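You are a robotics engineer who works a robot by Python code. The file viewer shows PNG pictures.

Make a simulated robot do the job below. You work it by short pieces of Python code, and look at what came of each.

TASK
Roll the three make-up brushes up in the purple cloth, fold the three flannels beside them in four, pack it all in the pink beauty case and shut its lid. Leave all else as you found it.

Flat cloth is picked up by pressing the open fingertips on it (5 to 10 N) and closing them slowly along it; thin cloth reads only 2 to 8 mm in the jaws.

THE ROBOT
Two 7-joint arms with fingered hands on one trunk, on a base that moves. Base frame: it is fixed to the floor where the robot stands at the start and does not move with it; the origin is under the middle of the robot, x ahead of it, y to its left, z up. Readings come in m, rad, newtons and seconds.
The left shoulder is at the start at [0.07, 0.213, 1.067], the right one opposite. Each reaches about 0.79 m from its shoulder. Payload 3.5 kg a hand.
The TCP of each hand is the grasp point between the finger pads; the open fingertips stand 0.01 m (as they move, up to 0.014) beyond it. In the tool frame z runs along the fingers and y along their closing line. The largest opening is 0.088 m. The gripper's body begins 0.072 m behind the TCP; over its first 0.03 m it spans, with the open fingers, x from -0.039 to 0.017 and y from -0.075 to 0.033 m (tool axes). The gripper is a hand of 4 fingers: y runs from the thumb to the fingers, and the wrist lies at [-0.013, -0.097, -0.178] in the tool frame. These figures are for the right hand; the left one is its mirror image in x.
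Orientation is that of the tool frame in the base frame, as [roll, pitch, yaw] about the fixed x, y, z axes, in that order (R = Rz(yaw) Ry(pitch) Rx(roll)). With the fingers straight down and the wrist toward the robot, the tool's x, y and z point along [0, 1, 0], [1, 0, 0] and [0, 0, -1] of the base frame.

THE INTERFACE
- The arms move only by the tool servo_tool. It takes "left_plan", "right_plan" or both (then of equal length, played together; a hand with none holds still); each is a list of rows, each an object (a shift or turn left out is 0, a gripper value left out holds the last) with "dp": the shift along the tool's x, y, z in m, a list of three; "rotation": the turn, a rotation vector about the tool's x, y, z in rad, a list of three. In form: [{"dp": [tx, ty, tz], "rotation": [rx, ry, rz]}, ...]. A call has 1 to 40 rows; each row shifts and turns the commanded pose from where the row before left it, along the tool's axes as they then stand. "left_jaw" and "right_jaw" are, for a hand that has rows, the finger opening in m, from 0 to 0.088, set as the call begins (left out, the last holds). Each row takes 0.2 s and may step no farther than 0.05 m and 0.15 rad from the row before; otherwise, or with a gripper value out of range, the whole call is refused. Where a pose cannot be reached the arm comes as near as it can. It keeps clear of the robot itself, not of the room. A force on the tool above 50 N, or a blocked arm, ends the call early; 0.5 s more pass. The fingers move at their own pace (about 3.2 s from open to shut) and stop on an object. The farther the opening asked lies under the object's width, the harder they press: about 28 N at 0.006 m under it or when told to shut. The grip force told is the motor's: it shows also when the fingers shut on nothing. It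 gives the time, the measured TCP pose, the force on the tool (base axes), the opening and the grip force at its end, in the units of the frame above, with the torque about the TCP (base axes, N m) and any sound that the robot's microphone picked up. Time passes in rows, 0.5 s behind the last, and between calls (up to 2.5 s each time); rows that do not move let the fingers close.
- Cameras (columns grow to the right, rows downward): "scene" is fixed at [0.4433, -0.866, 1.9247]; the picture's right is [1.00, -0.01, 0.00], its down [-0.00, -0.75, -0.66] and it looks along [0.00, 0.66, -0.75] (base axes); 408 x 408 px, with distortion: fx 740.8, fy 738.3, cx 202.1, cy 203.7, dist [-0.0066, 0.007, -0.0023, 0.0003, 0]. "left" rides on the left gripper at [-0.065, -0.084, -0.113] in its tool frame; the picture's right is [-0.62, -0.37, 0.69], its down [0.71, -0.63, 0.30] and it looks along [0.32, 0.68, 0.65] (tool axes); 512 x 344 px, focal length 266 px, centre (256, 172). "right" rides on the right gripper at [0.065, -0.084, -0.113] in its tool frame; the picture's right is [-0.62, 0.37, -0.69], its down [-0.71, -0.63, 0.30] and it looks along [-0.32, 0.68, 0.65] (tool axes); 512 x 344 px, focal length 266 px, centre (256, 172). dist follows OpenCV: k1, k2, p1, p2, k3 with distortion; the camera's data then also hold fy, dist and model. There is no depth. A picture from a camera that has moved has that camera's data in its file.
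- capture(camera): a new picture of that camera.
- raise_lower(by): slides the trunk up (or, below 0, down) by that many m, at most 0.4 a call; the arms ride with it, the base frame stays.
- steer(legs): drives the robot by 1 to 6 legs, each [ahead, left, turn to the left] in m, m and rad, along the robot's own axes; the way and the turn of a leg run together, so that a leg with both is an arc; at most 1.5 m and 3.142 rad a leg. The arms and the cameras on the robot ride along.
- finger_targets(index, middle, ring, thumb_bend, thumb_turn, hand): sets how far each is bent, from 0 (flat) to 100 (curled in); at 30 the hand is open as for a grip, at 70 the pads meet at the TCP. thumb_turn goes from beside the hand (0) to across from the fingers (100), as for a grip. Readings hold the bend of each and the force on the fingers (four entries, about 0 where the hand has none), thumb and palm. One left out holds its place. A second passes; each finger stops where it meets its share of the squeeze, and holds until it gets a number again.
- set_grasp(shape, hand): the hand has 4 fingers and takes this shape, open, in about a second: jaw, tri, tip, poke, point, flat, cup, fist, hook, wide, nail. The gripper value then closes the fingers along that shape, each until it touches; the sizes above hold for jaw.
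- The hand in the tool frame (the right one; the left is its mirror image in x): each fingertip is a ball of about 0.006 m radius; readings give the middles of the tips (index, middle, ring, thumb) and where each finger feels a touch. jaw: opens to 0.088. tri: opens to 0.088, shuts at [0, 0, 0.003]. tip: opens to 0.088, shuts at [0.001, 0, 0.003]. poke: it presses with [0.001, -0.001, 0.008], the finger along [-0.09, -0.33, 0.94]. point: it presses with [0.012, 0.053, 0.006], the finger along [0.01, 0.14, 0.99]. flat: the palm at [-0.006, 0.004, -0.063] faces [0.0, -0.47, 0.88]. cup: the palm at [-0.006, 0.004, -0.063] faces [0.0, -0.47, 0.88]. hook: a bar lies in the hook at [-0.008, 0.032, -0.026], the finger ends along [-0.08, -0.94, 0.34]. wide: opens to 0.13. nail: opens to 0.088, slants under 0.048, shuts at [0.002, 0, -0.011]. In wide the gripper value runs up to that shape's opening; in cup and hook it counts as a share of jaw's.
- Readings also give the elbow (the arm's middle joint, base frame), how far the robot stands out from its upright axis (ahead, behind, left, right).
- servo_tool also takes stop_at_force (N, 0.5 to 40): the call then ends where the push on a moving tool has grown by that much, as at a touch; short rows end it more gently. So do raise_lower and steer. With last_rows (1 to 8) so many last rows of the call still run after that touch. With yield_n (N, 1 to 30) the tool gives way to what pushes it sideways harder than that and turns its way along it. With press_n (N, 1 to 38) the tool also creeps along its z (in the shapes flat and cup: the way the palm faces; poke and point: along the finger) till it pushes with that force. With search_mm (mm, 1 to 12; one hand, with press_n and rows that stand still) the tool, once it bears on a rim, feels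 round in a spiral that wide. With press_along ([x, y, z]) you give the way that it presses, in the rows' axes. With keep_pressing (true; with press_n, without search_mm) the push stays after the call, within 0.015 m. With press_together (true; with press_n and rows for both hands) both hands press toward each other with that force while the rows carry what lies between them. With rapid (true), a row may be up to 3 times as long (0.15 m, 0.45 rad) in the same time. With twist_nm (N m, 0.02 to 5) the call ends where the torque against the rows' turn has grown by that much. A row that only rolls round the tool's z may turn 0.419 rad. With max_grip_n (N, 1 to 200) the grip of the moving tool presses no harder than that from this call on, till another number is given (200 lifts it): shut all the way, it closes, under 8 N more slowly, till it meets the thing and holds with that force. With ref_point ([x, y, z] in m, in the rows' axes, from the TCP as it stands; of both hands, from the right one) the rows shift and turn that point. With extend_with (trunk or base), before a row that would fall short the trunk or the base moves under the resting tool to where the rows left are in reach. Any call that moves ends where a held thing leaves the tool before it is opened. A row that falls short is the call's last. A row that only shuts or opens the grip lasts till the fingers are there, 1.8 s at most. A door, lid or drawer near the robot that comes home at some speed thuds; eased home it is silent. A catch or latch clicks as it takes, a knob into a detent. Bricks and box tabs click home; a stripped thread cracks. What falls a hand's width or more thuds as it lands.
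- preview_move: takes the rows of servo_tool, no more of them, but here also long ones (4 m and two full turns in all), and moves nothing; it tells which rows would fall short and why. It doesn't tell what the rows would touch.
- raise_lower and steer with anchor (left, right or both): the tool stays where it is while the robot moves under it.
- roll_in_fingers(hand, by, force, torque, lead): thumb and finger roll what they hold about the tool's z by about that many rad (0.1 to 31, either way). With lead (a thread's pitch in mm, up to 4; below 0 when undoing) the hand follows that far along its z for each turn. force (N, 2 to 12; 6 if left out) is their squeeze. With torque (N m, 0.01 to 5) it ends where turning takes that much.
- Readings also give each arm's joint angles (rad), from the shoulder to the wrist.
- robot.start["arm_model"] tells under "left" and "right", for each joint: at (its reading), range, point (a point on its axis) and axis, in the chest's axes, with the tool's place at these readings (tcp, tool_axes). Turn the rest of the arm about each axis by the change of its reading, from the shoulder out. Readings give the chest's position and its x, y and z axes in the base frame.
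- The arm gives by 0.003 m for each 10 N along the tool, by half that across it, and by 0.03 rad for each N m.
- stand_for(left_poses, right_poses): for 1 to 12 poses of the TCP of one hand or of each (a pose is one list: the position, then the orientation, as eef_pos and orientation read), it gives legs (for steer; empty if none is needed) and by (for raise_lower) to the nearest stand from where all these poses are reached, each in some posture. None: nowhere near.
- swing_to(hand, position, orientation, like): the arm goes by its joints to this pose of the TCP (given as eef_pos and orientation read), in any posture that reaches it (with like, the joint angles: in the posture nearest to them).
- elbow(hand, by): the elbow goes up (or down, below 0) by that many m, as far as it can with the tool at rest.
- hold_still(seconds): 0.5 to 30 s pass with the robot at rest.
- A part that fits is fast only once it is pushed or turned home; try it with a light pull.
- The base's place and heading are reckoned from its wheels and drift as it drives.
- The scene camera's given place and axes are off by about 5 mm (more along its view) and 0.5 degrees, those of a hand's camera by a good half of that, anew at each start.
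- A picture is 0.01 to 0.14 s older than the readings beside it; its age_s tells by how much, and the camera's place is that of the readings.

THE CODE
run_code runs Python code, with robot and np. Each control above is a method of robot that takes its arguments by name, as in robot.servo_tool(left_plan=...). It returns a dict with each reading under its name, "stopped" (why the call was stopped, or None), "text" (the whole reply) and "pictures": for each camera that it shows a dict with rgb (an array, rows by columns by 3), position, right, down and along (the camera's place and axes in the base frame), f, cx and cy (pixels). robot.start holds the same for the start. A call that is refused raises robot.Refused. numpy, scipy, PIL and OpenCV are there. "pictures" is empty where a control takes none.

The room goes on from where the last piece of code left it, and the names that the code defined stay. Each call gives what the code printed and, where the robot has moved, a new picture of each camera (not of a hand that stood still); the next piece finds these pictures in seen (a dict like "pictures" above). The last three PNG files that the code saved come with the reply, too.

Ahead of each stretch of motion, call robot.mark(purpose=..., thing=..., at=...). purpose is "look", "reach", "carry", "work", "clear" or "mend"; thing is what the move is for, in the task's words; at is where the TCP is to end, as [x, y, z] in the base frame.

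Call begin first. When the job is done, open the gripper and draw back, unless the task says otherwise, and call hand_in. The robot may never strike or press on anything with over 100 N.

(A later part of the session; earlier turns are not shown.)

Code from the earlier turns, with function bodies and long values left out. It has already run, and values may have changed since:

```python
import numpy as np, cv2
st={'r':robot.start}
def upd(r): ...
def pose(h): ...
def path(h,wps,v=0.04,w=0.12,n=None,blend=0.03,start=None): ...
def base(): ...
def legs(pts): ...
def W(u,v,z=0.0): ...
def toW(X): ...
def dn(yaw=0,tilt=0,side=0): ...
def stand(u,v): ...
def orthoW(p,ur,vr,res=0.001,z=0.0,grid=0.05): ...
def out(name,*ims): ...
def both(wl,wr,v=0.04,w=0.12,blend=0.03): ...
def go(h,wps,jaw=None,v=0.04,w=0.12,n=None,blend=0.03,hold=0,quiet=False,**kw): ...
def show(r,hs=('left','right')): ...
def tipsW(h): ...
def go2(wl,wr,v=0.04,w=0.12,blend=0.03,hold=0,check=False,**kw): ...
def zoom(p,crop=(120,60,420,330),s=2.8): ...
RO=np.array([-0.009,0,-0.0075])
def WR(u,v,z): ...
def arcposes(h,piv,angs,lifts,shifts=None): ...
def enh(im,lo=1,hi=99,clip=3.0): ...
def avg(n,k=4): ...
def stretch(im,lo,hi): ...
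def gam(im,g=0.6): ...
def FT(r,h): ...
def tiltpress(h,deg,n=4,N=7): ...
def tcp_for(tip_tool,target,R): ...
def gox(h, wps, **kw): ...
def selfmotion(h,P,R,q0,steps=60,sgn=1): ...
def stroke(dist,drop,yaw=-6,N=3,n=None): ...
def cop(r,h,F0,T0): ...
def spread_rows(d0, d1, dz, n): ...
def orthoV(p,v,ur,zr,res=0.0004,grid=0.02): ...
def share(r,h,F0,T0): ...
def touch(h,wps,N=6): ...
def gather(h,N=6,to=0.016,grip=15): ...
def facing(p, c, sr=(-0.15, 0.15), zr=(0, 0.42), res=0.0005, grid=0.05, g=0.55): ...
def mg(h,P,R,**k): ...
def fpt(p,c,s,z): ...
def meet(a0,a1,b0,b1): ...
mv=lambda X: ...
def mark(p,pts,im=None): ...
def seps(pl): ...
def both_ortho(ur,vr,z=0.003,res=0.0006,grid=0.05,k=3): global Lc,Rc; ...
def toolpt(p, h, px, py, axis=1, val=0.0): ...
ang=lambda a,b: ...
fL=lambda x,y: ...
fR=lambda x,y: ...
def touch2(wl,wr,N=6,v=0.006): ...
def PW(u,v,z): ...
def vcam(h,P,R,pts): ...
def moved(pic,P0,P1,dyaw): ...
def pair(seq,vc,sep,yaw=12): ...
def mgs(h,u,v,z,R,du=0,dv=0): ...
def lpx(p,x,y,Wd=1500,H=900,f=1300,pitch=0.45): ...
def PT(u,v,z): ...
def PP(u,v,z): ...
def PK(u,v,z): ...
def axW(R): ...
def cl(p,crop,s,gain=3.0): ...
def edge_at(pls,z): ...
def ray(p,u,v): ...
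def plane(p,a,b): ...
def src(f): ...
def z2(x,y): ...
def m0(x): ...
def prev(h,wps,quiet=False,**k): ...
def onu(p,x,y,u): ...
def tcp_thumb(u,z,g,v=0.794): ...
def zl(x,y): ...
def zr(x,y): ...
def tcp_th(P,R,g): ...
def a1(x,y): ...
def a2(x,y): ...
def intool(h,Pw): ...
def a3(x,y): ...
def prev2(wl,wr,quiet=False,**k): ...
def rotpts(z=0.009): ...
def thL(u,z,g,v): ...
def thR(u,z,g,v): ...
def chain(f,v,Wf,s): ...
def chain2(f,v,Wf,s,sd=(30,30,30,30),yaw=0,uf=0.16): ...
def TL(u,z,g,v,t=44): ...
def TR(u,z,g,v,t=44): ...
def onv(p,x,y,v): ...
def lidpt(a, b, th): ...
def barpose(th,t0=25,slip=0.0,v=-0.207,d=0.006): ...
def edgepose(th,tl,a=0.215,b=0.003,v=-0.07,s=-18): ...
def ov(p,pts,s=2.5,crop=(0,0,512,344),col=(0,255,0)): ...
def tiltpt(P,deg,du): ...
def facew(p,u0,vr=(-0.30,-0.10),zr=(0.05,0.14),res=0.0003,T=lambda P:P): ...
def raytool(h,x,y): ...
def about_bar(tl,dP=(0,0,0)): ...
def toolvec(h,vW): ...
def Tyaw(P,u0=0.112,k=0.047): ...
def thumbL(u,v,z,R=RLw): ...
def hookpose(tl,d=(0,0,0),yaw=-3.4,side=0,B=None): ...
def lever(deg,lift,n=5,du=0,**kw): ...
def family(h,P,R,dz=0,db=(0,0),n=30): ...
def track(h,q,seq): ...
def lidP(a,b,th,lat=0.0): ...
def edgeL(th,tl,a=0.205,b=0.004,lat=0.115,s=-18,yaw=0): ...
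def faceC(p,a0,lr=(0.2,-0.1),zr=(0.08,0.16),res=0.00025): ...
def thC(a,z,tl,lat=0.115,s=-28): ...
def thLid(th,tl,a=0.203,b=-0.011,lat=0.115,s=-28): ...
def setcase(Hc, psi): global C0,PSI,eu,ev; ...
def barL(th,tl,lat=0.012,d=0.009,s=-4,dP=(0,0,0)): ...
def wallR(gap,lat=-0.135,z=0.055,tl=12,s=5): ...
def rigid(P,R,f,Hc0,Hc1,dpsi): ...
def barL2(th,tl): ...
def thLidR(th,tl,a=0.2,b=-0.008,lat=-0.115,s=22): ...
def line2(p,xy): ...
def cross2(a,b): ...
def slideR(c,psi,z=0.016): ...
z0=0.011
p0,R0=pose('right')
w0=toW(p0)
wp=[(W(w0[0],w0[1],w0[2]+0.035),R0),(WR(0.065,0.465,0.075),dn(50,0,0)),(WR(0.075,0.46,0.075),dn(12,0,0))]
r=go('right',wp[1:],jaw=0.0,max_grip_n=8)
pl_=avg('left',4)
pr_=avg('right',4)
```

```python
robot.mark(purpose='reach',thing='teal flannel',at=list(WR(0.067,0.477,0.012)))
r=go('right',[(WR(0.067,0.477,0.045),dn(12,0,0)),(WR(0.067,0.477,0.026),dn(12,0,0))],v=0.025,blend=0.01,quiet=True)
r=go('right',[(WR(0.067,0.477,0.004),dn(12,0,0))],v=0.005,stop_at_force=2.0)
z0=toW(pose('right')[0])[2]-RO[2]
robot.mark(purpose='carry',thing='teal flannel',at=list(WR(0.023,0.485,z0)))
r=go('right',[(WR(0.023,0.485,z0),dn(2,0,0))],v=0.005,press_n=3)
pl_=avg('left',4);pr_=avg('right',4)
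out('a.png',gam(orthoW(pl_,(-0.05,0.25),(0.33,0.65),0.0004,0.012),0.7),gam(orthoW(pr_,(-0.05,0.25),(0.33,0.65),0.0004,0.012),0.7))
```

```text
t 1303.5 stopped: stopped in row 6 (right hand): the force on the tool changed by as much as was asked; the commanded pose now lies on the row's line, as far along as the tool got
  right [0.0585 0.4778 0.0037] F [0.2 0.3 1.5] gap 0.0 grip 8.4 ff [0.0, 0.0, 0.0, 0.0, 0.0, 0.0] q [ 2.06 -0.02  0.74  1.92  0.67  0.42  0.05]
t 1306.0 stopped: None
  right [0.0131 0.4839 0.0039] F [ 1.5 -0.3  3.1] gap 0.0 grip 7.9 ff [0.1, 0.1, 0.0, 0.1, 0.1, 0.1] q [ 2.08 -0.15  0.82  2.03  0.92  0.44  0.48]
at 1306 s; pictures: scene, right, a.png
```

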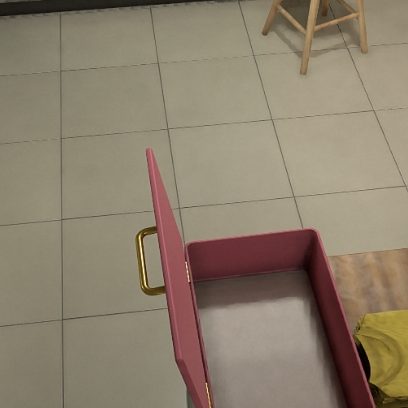

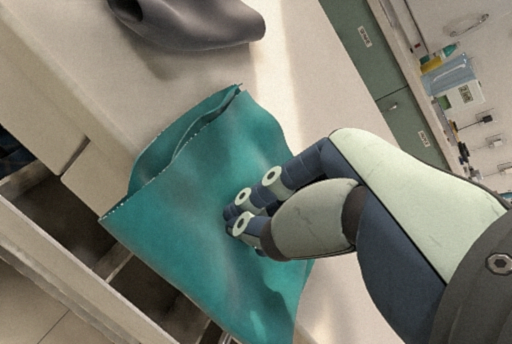

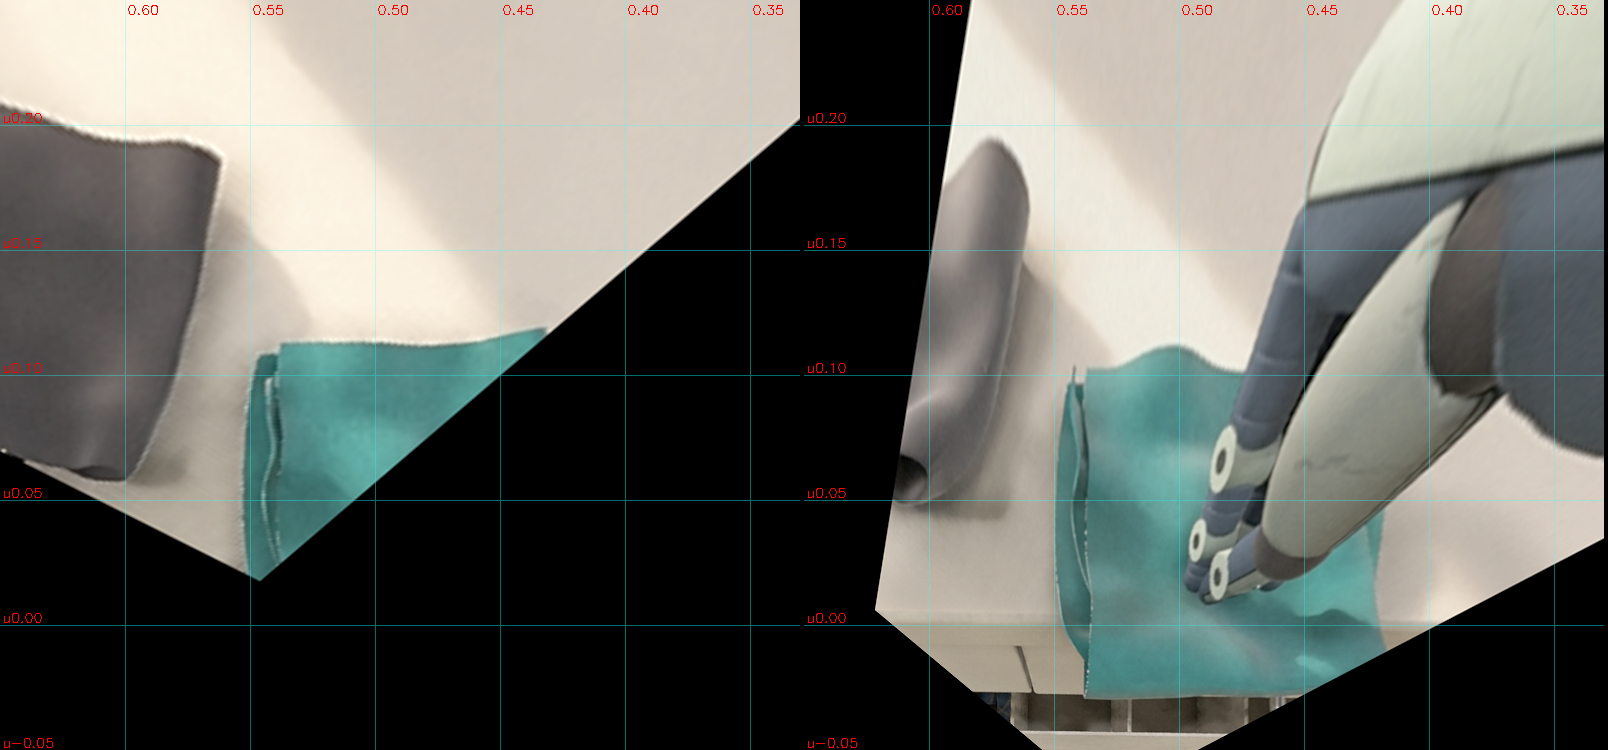

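```python
robot.mark(purpose='reach',thing='teal flannel',at=list(WR(0.023,0.485,0.145)))
r=upd(robot.raise_lower(by=0.133));show(r);print(r['trunk travel left (down, up)'])
vc=0.474;sp=0.085
def GG(u,z,g,t,vc=None,sp=0.085):
    vc=VC if vc is None else vc
    return TL(u,z,g,vc+sp/2,t),TR(u,z,g,vc-sp/2,t)
VC=vc
for a in [(-0.06,-0.025,0.088,44),(-0.045,-0.04,0.088,60),(-0.025,-0.046,0.088,65),(0.002,-0.049,0.088,65),(-0.013,-0.001,0.088,52)]:
    l,rr=GG(*a)
    print(a,mg('left',*l),mg('right',*rr),'|',mg('left',*l,db=(-0.018,-0.014)),mg('right',*rr,db=(-0.018,-0.014)))
```

```text
t 1308.2 stopped: None
  left [0.0613 0.6538 0.4534] F [-0.4  0.7 -1.9] gap 0.0248 grip 0.0 ff [0.0, 0.0, 0.0, 0.0, 0.0, 0.1] q [ 2.54  0.95  1.28  2.12  1.13 -0.03 -0.23]
  right [0.0138 0.4844 0.1351] F [0.5 0.  0.4] gap 0.0 grip 2.7 ff [0.0, 0.0, 0.0, 0.0, 0.0, 0.0] q [ 2.08 -0.15  0.82  2.02  0.92  0.44  0.48]
[-0.838, 0.002]
(-0.06, -0.025, 0.088, 44) (0.47, array([ 0.17,  0.55,  1.67,  1.66, -0.99,  0.04, -2.28])) (0.21, array([ 0.39,  0.6 ,  1.28,  1.61, -1.26,  0.13, -2.11])) | (0.35, array([ 0.36,  0.58,  1.44,  1.61, -1.12,  0.13, -2.14])) (0.45, array([-0.08,  0.5 ,  2.12,  1.67, -0.65, -0.12, -2.4 ]))
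(-0.045, -0.04, 0.088, 60) (0.39, array([ 0.08,  0.4 ,  1.78,  1.34, -1.08, -0.37, -2.27])) (0.02, array([ 0.3 ,  0.42,  1.32,  1.2 , -1.45, -0.13, -2.01])) | (0.42, array([-0.06,  0.37,  2.14,  1.39, -0.74, -0.5 , -2.42])) (0.02, array([ 0.35,  0.37,  1.28,  1.13, -1.44, -0.07, -1.97]))
(-0.025, -0.046, 0.088, 65) (0.43, array([ 0.06,  0.31,  1.91,  1.18, -1.03, -0.54, -2.25])) (0.04, array([-0.13, -0.29, -2.53,  1.05,  1.31, -0.41,  2.52])) | (0.42, array([ 0.11,  0.32,  1.9 ,  1.14, -1.05, -0.52, -2.18])) (0.22, array([ 0.18,  0.29,  1.7 ,  1.01, -1.24, -0.44, -2.03]))
(0.002, -0.049, 0.088, 65) (0.25, array([ 0.22,  0.26,  1.69,  0.99, -1.22, -0.4 , -2.04])) (0.06, array([ 0.29,  0.28,  1.47,  0.86, -1.41, -0.28, -1.84])) | (0.02, array([ 1.02, -0.37, -0.37,  1.22, -0.27,  1.99,  0.08])) (0.47, array([ 0.13,  0.25,  1.98,  1.01, -0.99, -0.6 , -2.15]))
(-0.013, -0.001, 0.088, 52) (0.29, array([ 0.41,  0.52,  1.44,  1.56, -1.18,  0.07, -2.18])) (0.02, array([ 0.61,  0.51,  1.04,  1.5 , -1.44,  0.22, -2.02])) | (0.08, array([ 1.34, -0.3 ,  0.02,  1.65,  0.36,  1.93,  0.57])) (0.53, array([ 0.22,  0.53,  1.77,  1.56, -0.93, -0.08, -2.24]))
at 1308 s; pictures: scene, right, left
```

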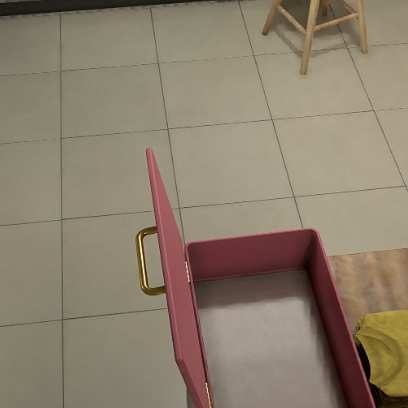

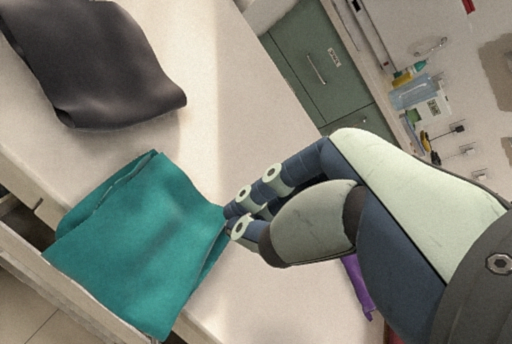

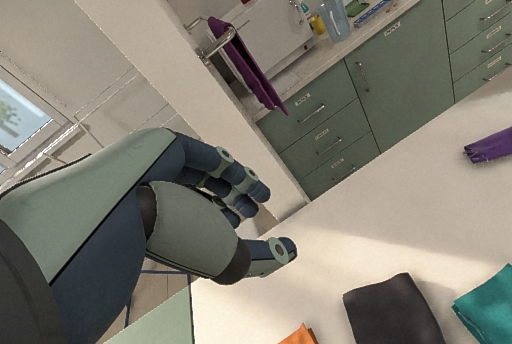

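```python
pr_=avg('right',4)
out('a.png',gam(orthoW(pr_,(-0.06,0.2),(0.35,0.65),0.0003,0.008),0.7))
def chain(seq):
    L=[];R_=[]
    for a in seq:
        l,rr=GG(*a);L.append(l);R_.append(rr)
    return L,R_
inL=[(W(-0.02,VC+0.13,0.22),dn(0,2,-30)),(W(-0.04,VC+0.075,0.085),dn(0,-3,-35)),(W(-0.03,VC+0.06,0.07),dn(0,30,-35))]
inR=[(WR(-0.015,VC-0.03,0.13),dn(0,-2,20)),(WR(-0.04,VC-0.075,0.085),dn(0,-3,35)),(WR(-0.03,VC-0.06,0.07),dn(0,30,35))]
L,R_=chain([(-0.065,-0.02,0.088,44),(-0.05,-0.042,0.088,60),(-0.025,-0.046,0.088,65),(0.002,-0.049,0.088,65),(-0.013,-0.001,0.088,52)])
prev2(inL+L,inR+R_,v=0.05,w=0.14)
prev('left',inL+L,v=0.05,w=0.14);prev('right',inR+R_,v=0.05,w=0.14)
```

```text
every row is in reach
20 every row is in reach
17 every row is in reach
at 1308 s; pictures: scene, a.png
```

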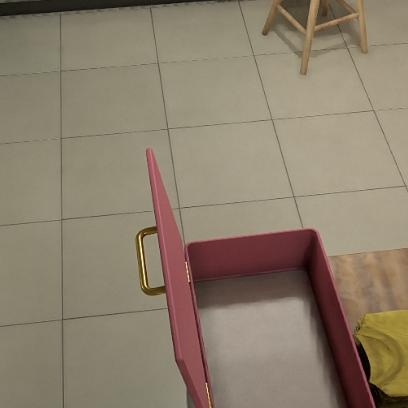

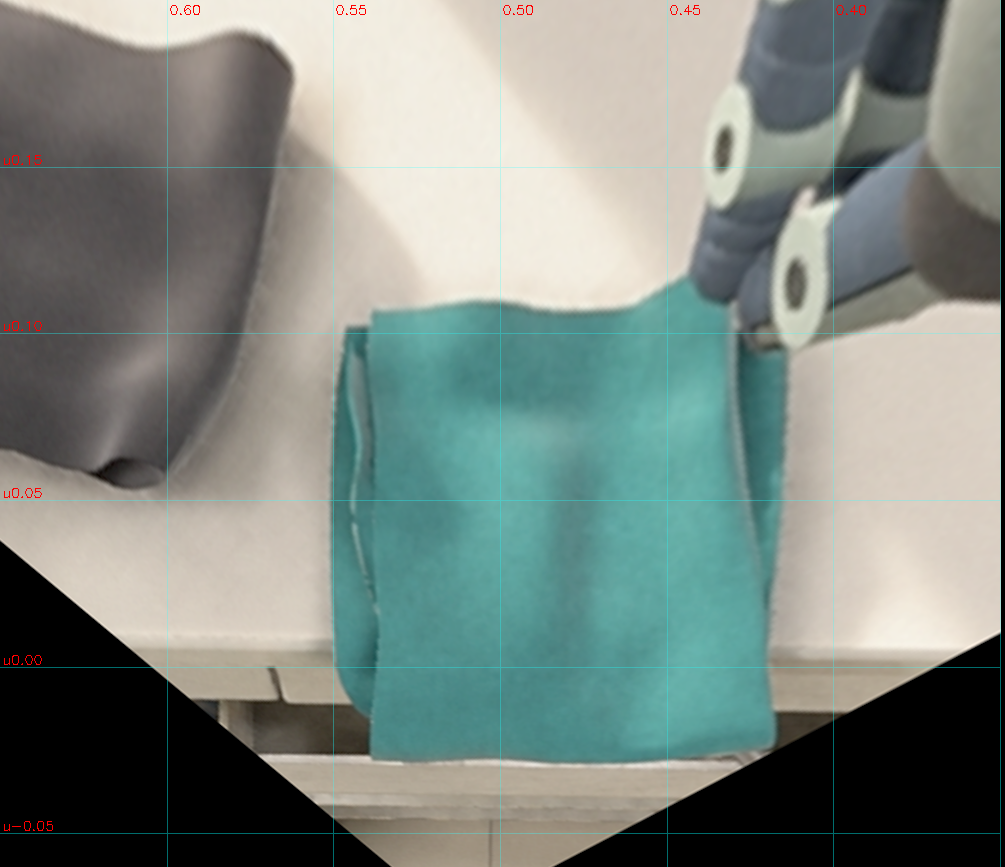

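```python
VC=0.478
def GG(u,z,g,t,vc=None,sp=None):
    vc=VC if vc is None else vc; sp=SP if sp is None else sp
    return TL(u,z,g,vc+sp/2,t),TR(u,z,g,vc-sp/2,t)
SP=0.08
inL=[(W(-0.02,VC+0.13,0.22),dn(0,2,-30)),(W(-0.04,VC+0.075,0.085),dn(0,-3,-35)),(W(-0.03,VC+0.06,0.07),dn(0,30,-35))]
inR=[(WR(-0.015,VC-0.03,0.13),dn(0,-2,20)),(WR(-0.04,VC-0.075,0.085),dn(0,-3,35)),(WR(-0.03,VC-0.06,0.07),dn(0,30,35))]
L,R_=chain([(-0.065,-0.02,0.088,44),(-0.05,-0.042,0.088,60),(-0.03,-0.046,0.088,65)])
print(seps(both(inL+L,inR+R_)))
robot.mark(purpose='reach',thing='teal flannel',at=list(L[-1][0]))
r=go2(inL+L,inR+R_,check=True,left_jaw=0.088,right_jaw=0.088)
print(tipsW('left').round(4));print(tipsW('right').round(4)-RO)
pl_=avg('left',4);pr_=avg('right',4)
out('a.png',gam(zoom(pl_,(100,80,512,344),2.3),0.7),gam(zoom(pr_,(0,80,412,344),2.3),0.7))
```

```text
[0.344 0.321 0.295 0.271 0.253 0.243 0.236 0.219 0.192 0.166 0.144 0.137 0.132 0.126 0.119 0.109 0.095 0.083 0.08  0.08  0.08  0.08 ]
t 1313.2 stopped: None
  left [-0.0092  0.5159  0.0005] F [-0.1  0.9 -2.3] gap 0.0826 grip 0.0 ff [0.1, 0.0, 0.1, 0.1, 0.1, 0.0] q [ 0.26  0.3   1.45  1.04 -1.4  -0.25 -2.01]
  right [-0.0184  0.4377 -0.0076] F [0.6 1.  0.9] gap 0.0824 grip 0.0 ff [0.0, 0.0, 0.0, 0.1, 0.0, 0.0] q [ 0.25  0.3   1.42  0.96 -1.47 -0.26 -1.92]
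[[ 0.011   0.5098  0.0445]
 [ 0.0191  0.5218  0.0422]
 [ 0.0222  0.5359  0.0416]
 [-0.0293  0.5157 -0.0453]]
[[ 0.0107  0.4424  0.0443]
 [ 0.018   0.4307  0.0421]
 [ 0.0217  0.4175  0.0414]
 [-0.0305  0.4389 -0.0468]]
at 1313 s; pictures: scene, right, left, a.png
```

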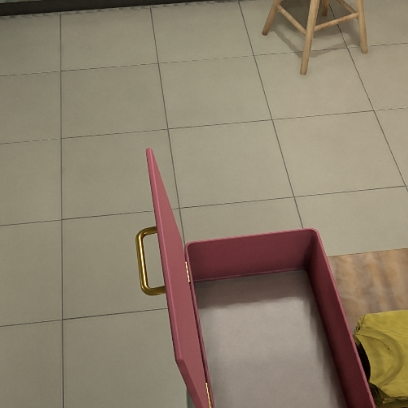

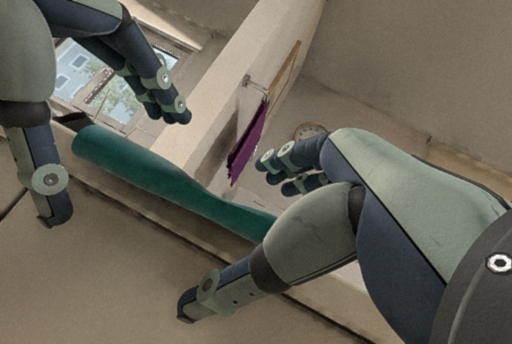

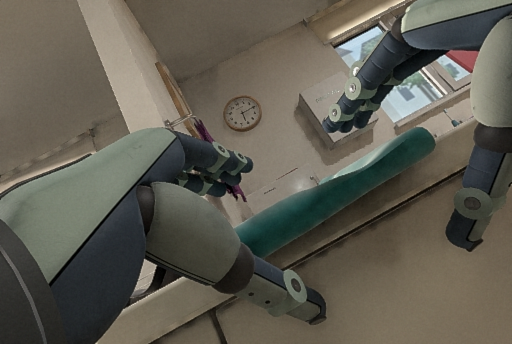

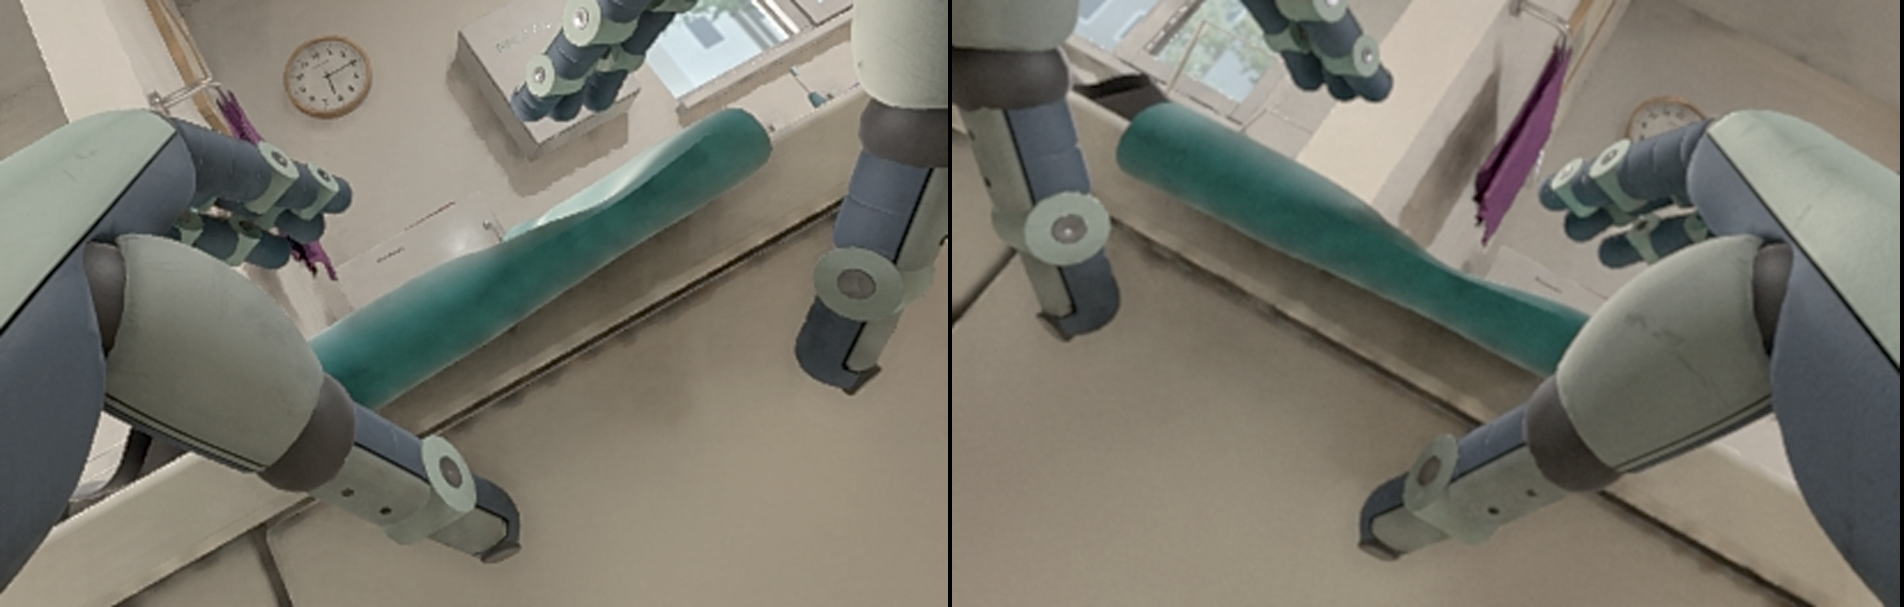

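```python
L,R_=chain([(-0.016,-0.032,0.088,63),(-0.012,-0.013,0.088,57),(-0.011,-0.003,0.088,52)])
robot.mark(purpose='reach',thing='teal flannel',at=list(L[-1][0]))
r=go2(L,R_,v=0.008,w=0.06,blend=0.006,stop_at_force=6)
print(tipsW('left').round(4));print(tipsW('right').round(4)-RO)
if not r['stopped']:
    L,R_=chain([(-0.014,0.001,0.035,48)])
    pl=dict(left_plan=path('left',L,n=9),right_plan=path('right',R_,n=9))
    r=upd(robot.servo_tool(**pl,left_jaw=0.035,right_jaw=0.035));show(r)
    print(tipsW('left').round(4));print(tipsW('right').round(4)-RO)
pl_=avg('left',4);pr_=avg('right',4)
out('a.png',gam(zoom(pl_,(100,80,512,344),2.3),0.7),gam(zoom(pr_,(0,80,412,344),2.3),0.7))
```

```text
t 1316.2 stopped: None
  left [0.0194 0.5183 0.0368] F [-0.2  1.  -2.6] gap 0.0826 grip 0.0 ff [0.0, 0.1, 0.0, 0.0, 0.0, 0.1] q [ 0.35  0.53  1.52  1.57 -1.12  0.03 -2.2 ]
  right [0.0111 0.4383 0.0289] F [0.3 0.9 0.8] gap 0.0824 grip 0.1 ff [0.0, 0.0, 0.0, 0.1, 0.0, 0.0] q [ 0.37  0.56  1.46  1.56 -1.17  0.02 -2.16]
[[ 0.0488  0.5122  0.0752]
 [ 0.0562  0.5242  0.0712]
 [ 0.0592  0.5383  0.0698]
 [-0.0103  0.518  -0.0034]]
[[ 0.05    0.4435  0.0748]
 [ 0.0565  0.4317  0.0712]
 [ 0.06    0.4184  0.0698]
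 [-0.0112  0.439  -0.0041]]
t 1318.5 stopped: None
  left [0.0029 0.5183 0.018 ] F [ 0.1  0.8 -2.2] gap 0.0332 grip 0.0 ff [0.1, 0.0, 0.0, 0.0, 0.1, 0.0] q [ 0.33  0.54  1.51  1.57 -1.12  0.06 -2.18]
  right [-0.0066  0.4388  0.0111] F [0.5 0.9 0.8] gap 0.0354 grip 0.2 ff [0.1, 0.1, 0.0, 0.0, 0.0, 0.0] q [ 0.34  0.56  1.44  1.56 -1.17  0.04 -2.14]
[[ 0.0185  0.5127  0.0347]
 [ 0.0243  0.525   0.0307]
 [ 0.0274  0.5388  0.0281]
 [-0.0115  0.5164 -0.0023]]
[[ 0.0183  0.4449  0.0348]
 [ 0.0236  0.4321  0.0318]
 [ 0.0268  0.4183  0.0284]
 [-0.0128  0.4396 -0.0001]]
at 1318 s; pictures: scene, right, left, a.png
```

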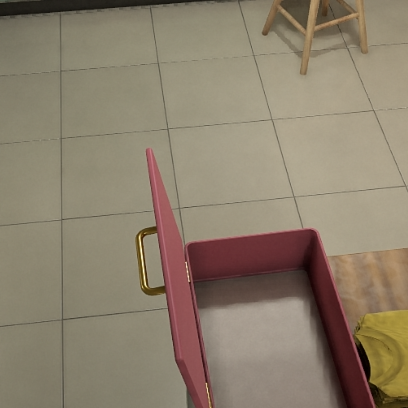

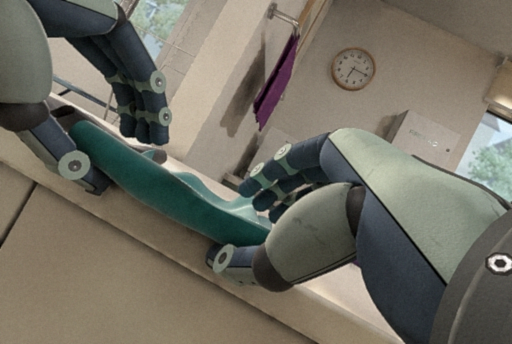

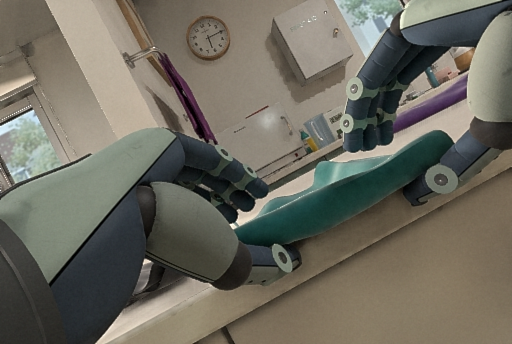

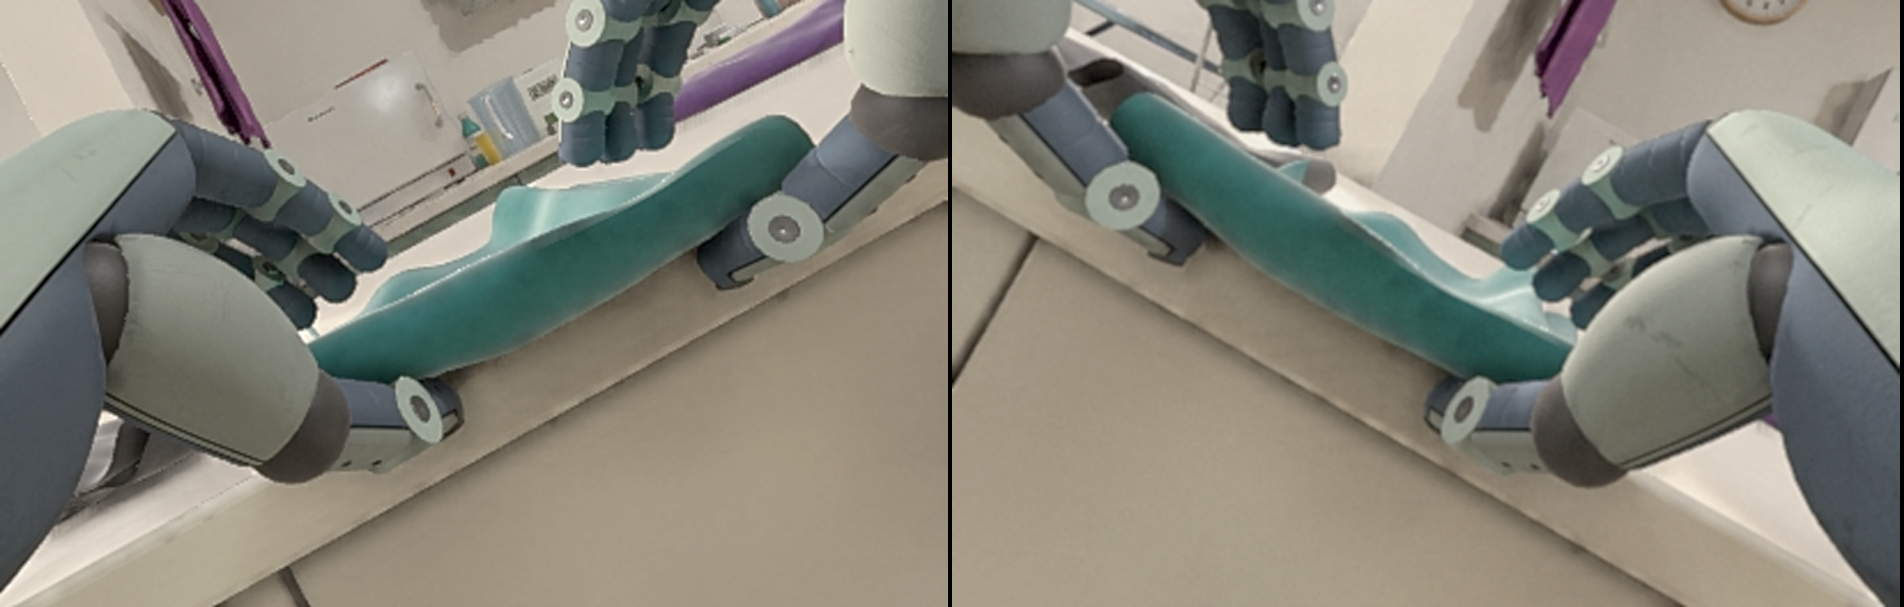

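```python
L,R_=chain([(-0.011,0.0065,0.0,45)])
robot.mark(purpose='reach',thing='teal flannel',at=list(L[-1][0]))
H=[{'dp':[0,0,0]}]*4
pl=dict(left_plan=path('left',L,n=7)+H,right_plan=path('right',R_,n=7)+H)
r=upd(robot.servo_tool(**pl,left_jaw=0.0,right_jaw=0.0,max_grip_n=11));show(r)
print(tipsW('left').round(4));print(tipsW('right').round(4)-RO)
pl_=avg('left',4);pr_=avg('right',4)
out('a.png',gam(zoom(pl_,(100,80,512,344),2.3),0.7),gam(zoom(pr_,(0,80,412,344),2.3),0.7))
```

```text
t 1320.7 stopped: None
  left [-0.0075  0.5179  0.0122] F [-1.2  0.2  0.5] gap 0.0 grip 11.2 ff [0.1, 0.0, 0.0, 0.0, 0.0, 0.0] q [ 0.32  0.55  1.49  1.61 -1.1   0.1  -2.18]
  right [-0.0152  0.4385  0.0065] F [2.2 1.5 7.5] gap 0.0 grip 11.6 ff [0.1, 0.0, 0.1, 0.1, 0.0, 0.0] q [ 0.34  0.58  1.43  1.59 -1.15  0.09 -2.14]
[[-0.004   0.5142  0.0124]
 [ 0.0011  0.5241  0.0094]
 [ 0.001   0.5386  0.0035]
 [-0.0125  0.516   0.0021]]
[[-0.0077  0.4493  0.0154]
 [ 0.0034  0.4321  0.0119]
 [ 0.0076  0.4186  0.0089]
 [-0.0119  0.4401  0.0041]]
at 1321 s; pictures: scene, right, left, a.png
```

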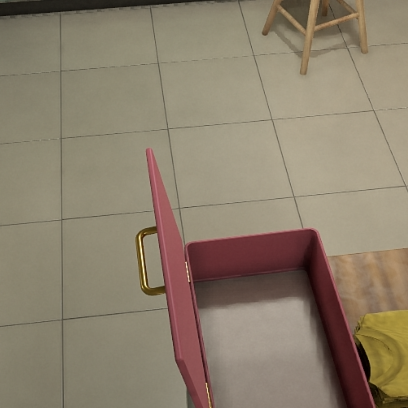

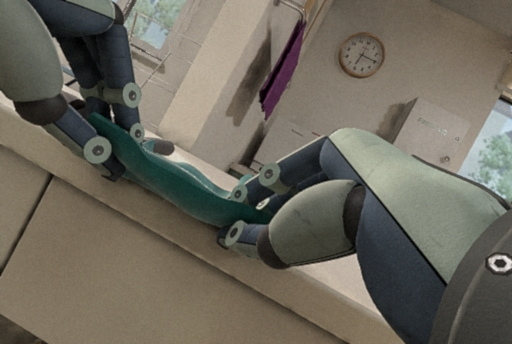

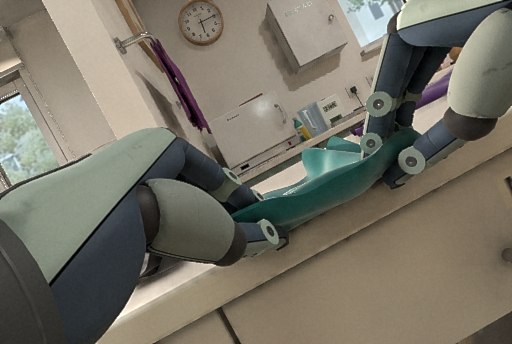

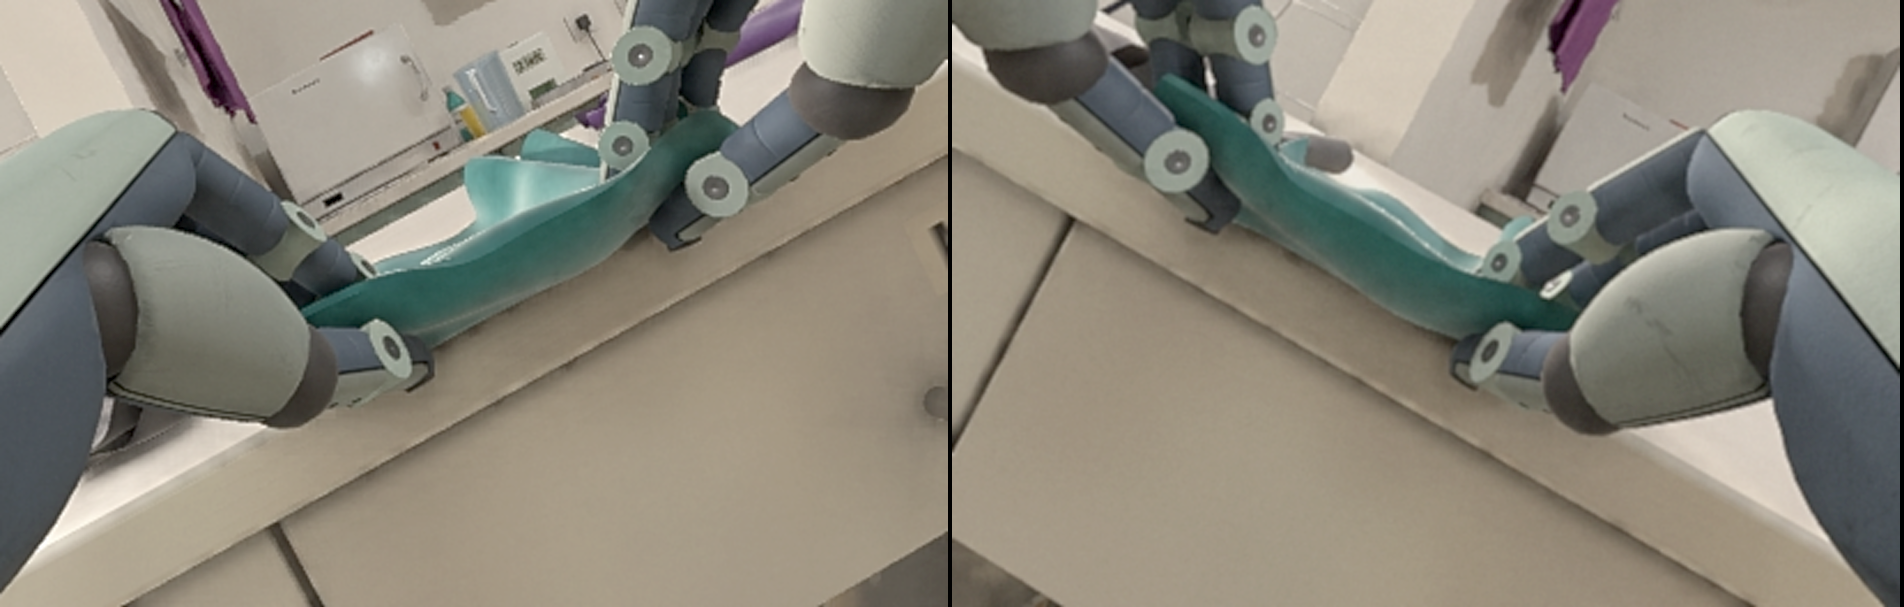

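```python
def HH(u,z,t,vc=None,sp=None,s=30,yaw=0):
    vc=VC if vc is None else vc; sp=SP if sp is None else sp
    a=np.radians(yaw);d=np.array([-np.sin(a),np.cos(a)])*sp/2
    return (W(u+d[0],vc+d[1],z),dn(yaw,t,-s)),(WR(u-d[0],vc-d[1],z),dn(yaw,t,s))
def chainH(seq,**k):
    o=[HH(*a,**k) for a in seq];return [x[0] for x in o],[x[1] for x in o]
L,R_=chainH([(-0.004,0.035,45),(0.02,0.085,40),(0.06,0.135,32),(0.08,0.16,28)])
L2,R2=chainH([(0.10,0.22,25),(0.11,0.28,25)])
prev2(L+L2,R_+R2)
robot.mark(purpose='carry',thing='teal flannel',at=list(L[-1][0]))
r=go2(L,R_,v=0.018,w=0.06,check=True)
pl_=avg('left',4);pr_=avg('right',4)
out('a.png',gam(zoom(pl_,(100,80,512,344),2.3),0.7),gam(zoom(pr_,(0,80,412,344),2.3),0.7))
```

```text
every row is in reach
t 1323.6 stopped: None
  left [0.0811 0.5169 0.1592] F [-0.2 -1.2 -2.6] gap 0.0 grip 11.1 ff [0.1, 0.1, 0.0, 0.0, 0.0, 0.0] q [ 0.79  0.78  1.69  2.09 -0.39  0.82 -1.75]
  right [0.0717 0.4379 0.1484] F [0.5 2.8 1.3] gap 0.0 grip 11.2 ff [0.0, 0.0, 0.0, 0.1, 0.0, 0.1] q [ 0.79  0.83  1.63  2.11 -0.45  0.78 -1.76]
at 1325 s; pictures: scene, right, left, a.png
```

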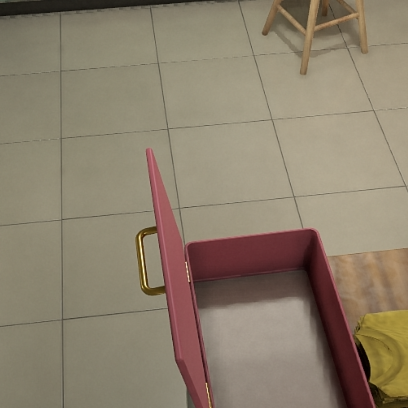

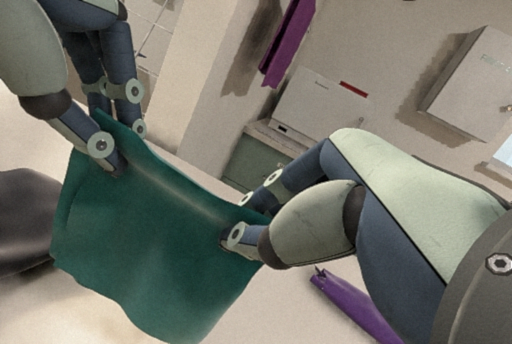

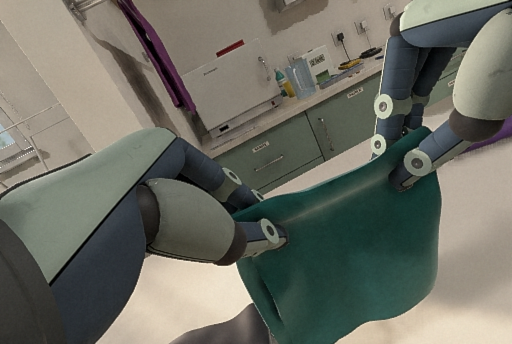

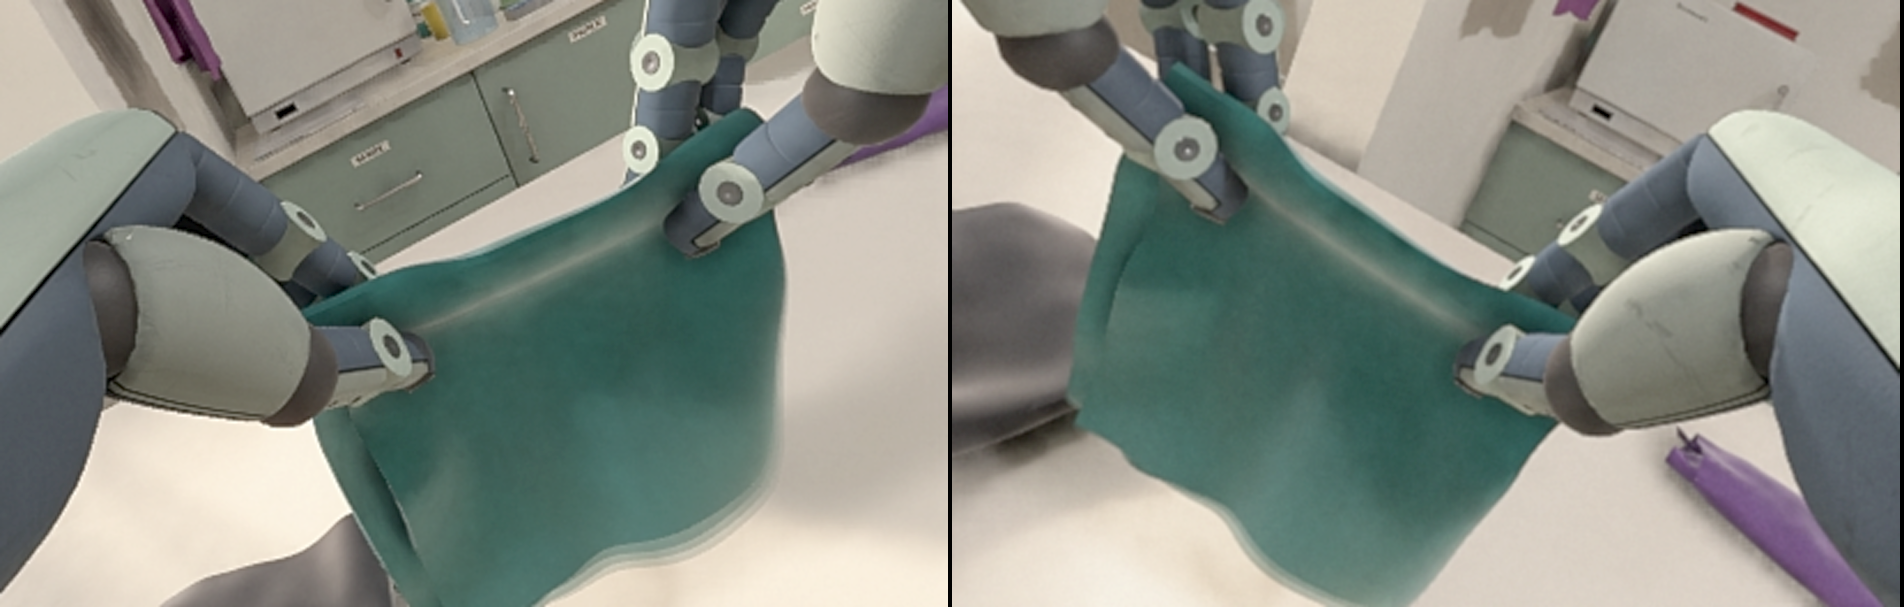

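```python
robot.mark(purpose='carry',thing='teal flannel',at=list(W(0.15,-0.156,0.28)))
r=go2(L2,R2,v=0.025,w=0.06)
r=upd(robot.steer(legs=legs([stand(-0.43,0.12),stand(-0.392,-0.175)])))
show(r); b=base(); print(toW([b[0],b[1],0]),np.degrees(b[2])+360, r['trunk travel left (down, up)'])
pl_=avg('left',1);pr_=avg('right',1)
out('a.png',gam(orthoW(pl_,(0.05,0.45),(-0.42,0.02),0.0005,0.116),0.7),gam(orthoW(pr_,(0.05,0.45),(-0.42,0.02),0.0005,0.116),0.7))
```

```text
t 1326.6 stopped: None
  left [0.1097 0.5188 0.2799] F [-0.4 -2.8 -2.6] gap 0.0 grip 10.5 ff [0.0, 0.0, 0.0, 0.0, 0.0, 0.0] q [ 1.13  0.77  2.01  2.16  0.65  0.91 -0.88]
  right [0.1014 0.4383 0.2727] F [0.7 4.7 0.9] gap 0.0 grip 11.7 ff [0.0, 0.0, 0.0, 0.1, 0.1, 0.0] q [ 1.17  0.84  1.92  2.2   0.57  0.88 -0.88]
t 1331.4 stopped: None
  left [ 0.1418 -0.1533  0.2802] F [-0.3 -2.8 -2.5] gap 0.0 grip 10.6 ff [0.0, 0.1, 0.1, 0.1, 0.0, 0.0] q [ 1.13  0.77  2.01  2.16  0.65  0.91 -0.88]
  right [ 0.1326 -0.2333  0.2728] F [0.9 4.7 1.3] gap 0.0 grip 11.1 ff [0.0, 0.1, 0.1, 0.0, 0.0, 0.1] q [ 1.17  0.85  1.92  2.2   0.57  0.88 -0.88]
[-0.3929 -0.1795 -0.843 ] 187.02404165000445 [-0.838, 0.002]
at 1331 s; pictures: scene, right, left, a.png
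```

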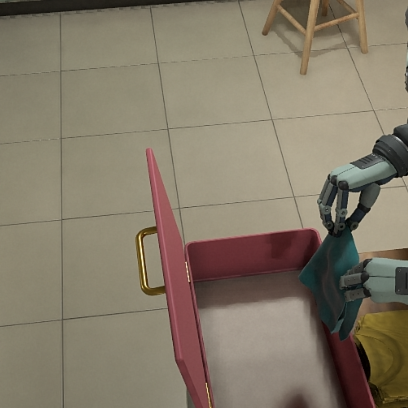

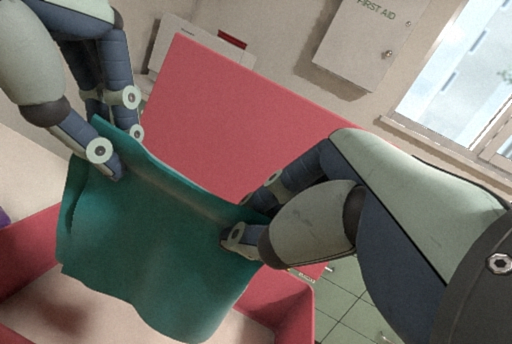

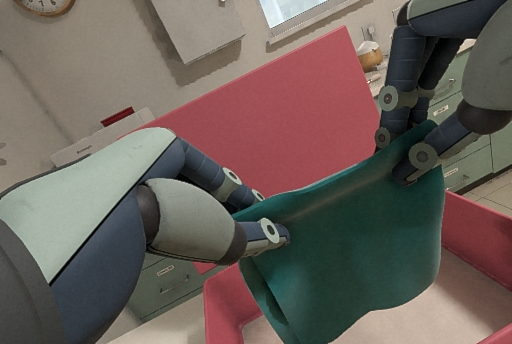

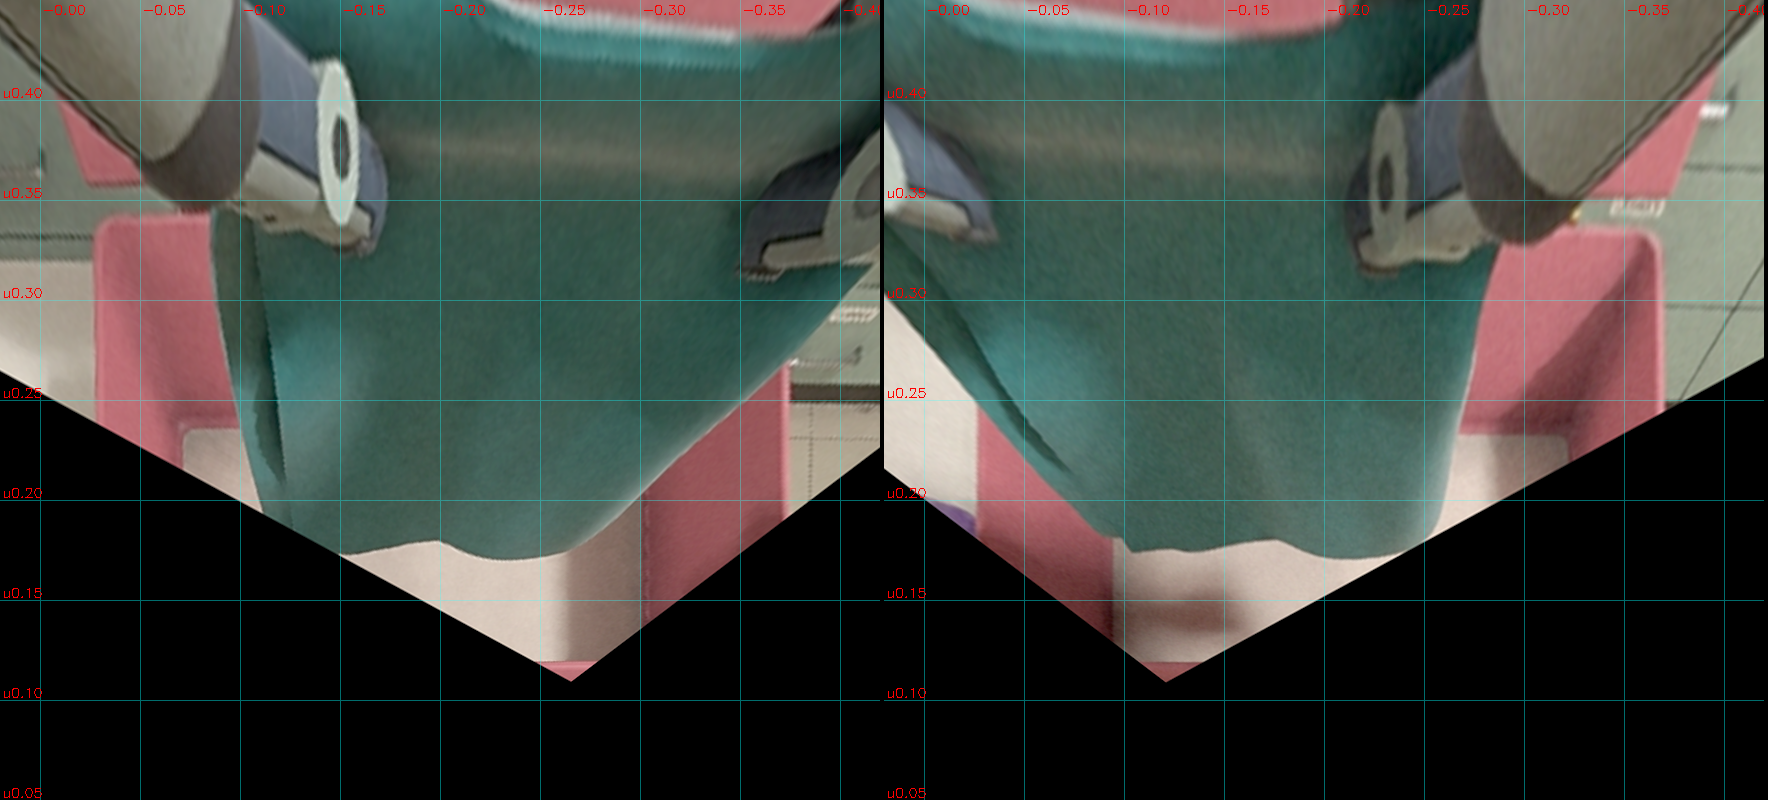

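```python
VC=-0.197;SP=0.077
seqA=[(0.24,0.25,25),(0.305,0.185,23),(0.314,0.135,21)]
seqB=[(0.312,0.122,20),(0.30,0.113,18),(0.28,0.104,15),(0.26,0.092,11),(0.243,0.077,7),(0.229,0.061,3),(0.219,0.045,0)]
LA,RA=chainH(seqA);LB,RB=chainH(seqB)
prev2(LA+LB,RA+RB,v=0.03)
print(toW(st['r']['left_elbow']),toW(st['r']['right_elbow']))
```

```text
every row is in reach
[-0.1061  0.2151  0.3451] [-0.1221 -0.6005  0.357 ]
at 1331 s; pictures: scene
```

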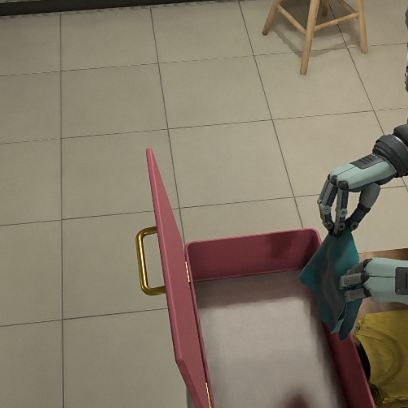

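```python
robot.mark(purpose='carry',thing='teal flannel',at=list(LA[-1][0]))
r=go2(LA,RA,v=0.025,w=0.06)
pl_=avg('left',1);pr_=avg('right',1);ps_=avg('scene',4)
out('a.png',gam(zoom(pl_,(100,80,512,344),2.3),0.7),gam(zoom(pr_,(0,80,412,344),2.3),0.7))
out('b.png',gam(zoom(ps_,(140,180,408,408),4),0.7))
```

```text
t 1334.4 stopped: None
  left [ 0.314  -0.1573  0.1354] F [-0.3  0.6 -2. ] gap 0.0 grip 11.2 ff [0.0, 0.0, 0.0, 0.0, 0.0, 0.1] q [ 1.09  0.38  1.81  1.11  0.18  0.33 -1.35]
  right [ 0.3047 -0.2337  0.1278] F [0.3 0.9 1.2] gap 0.0 grip 10.9 ff [0.0, 0.0, 0.0, 0.0, 0.0, 0.0] q [ 1.1   0.45  1.75  1.16  0.15  0.3  -1.31]
at 1335 s; pictures: scene, right, left, a.png, b.png
```

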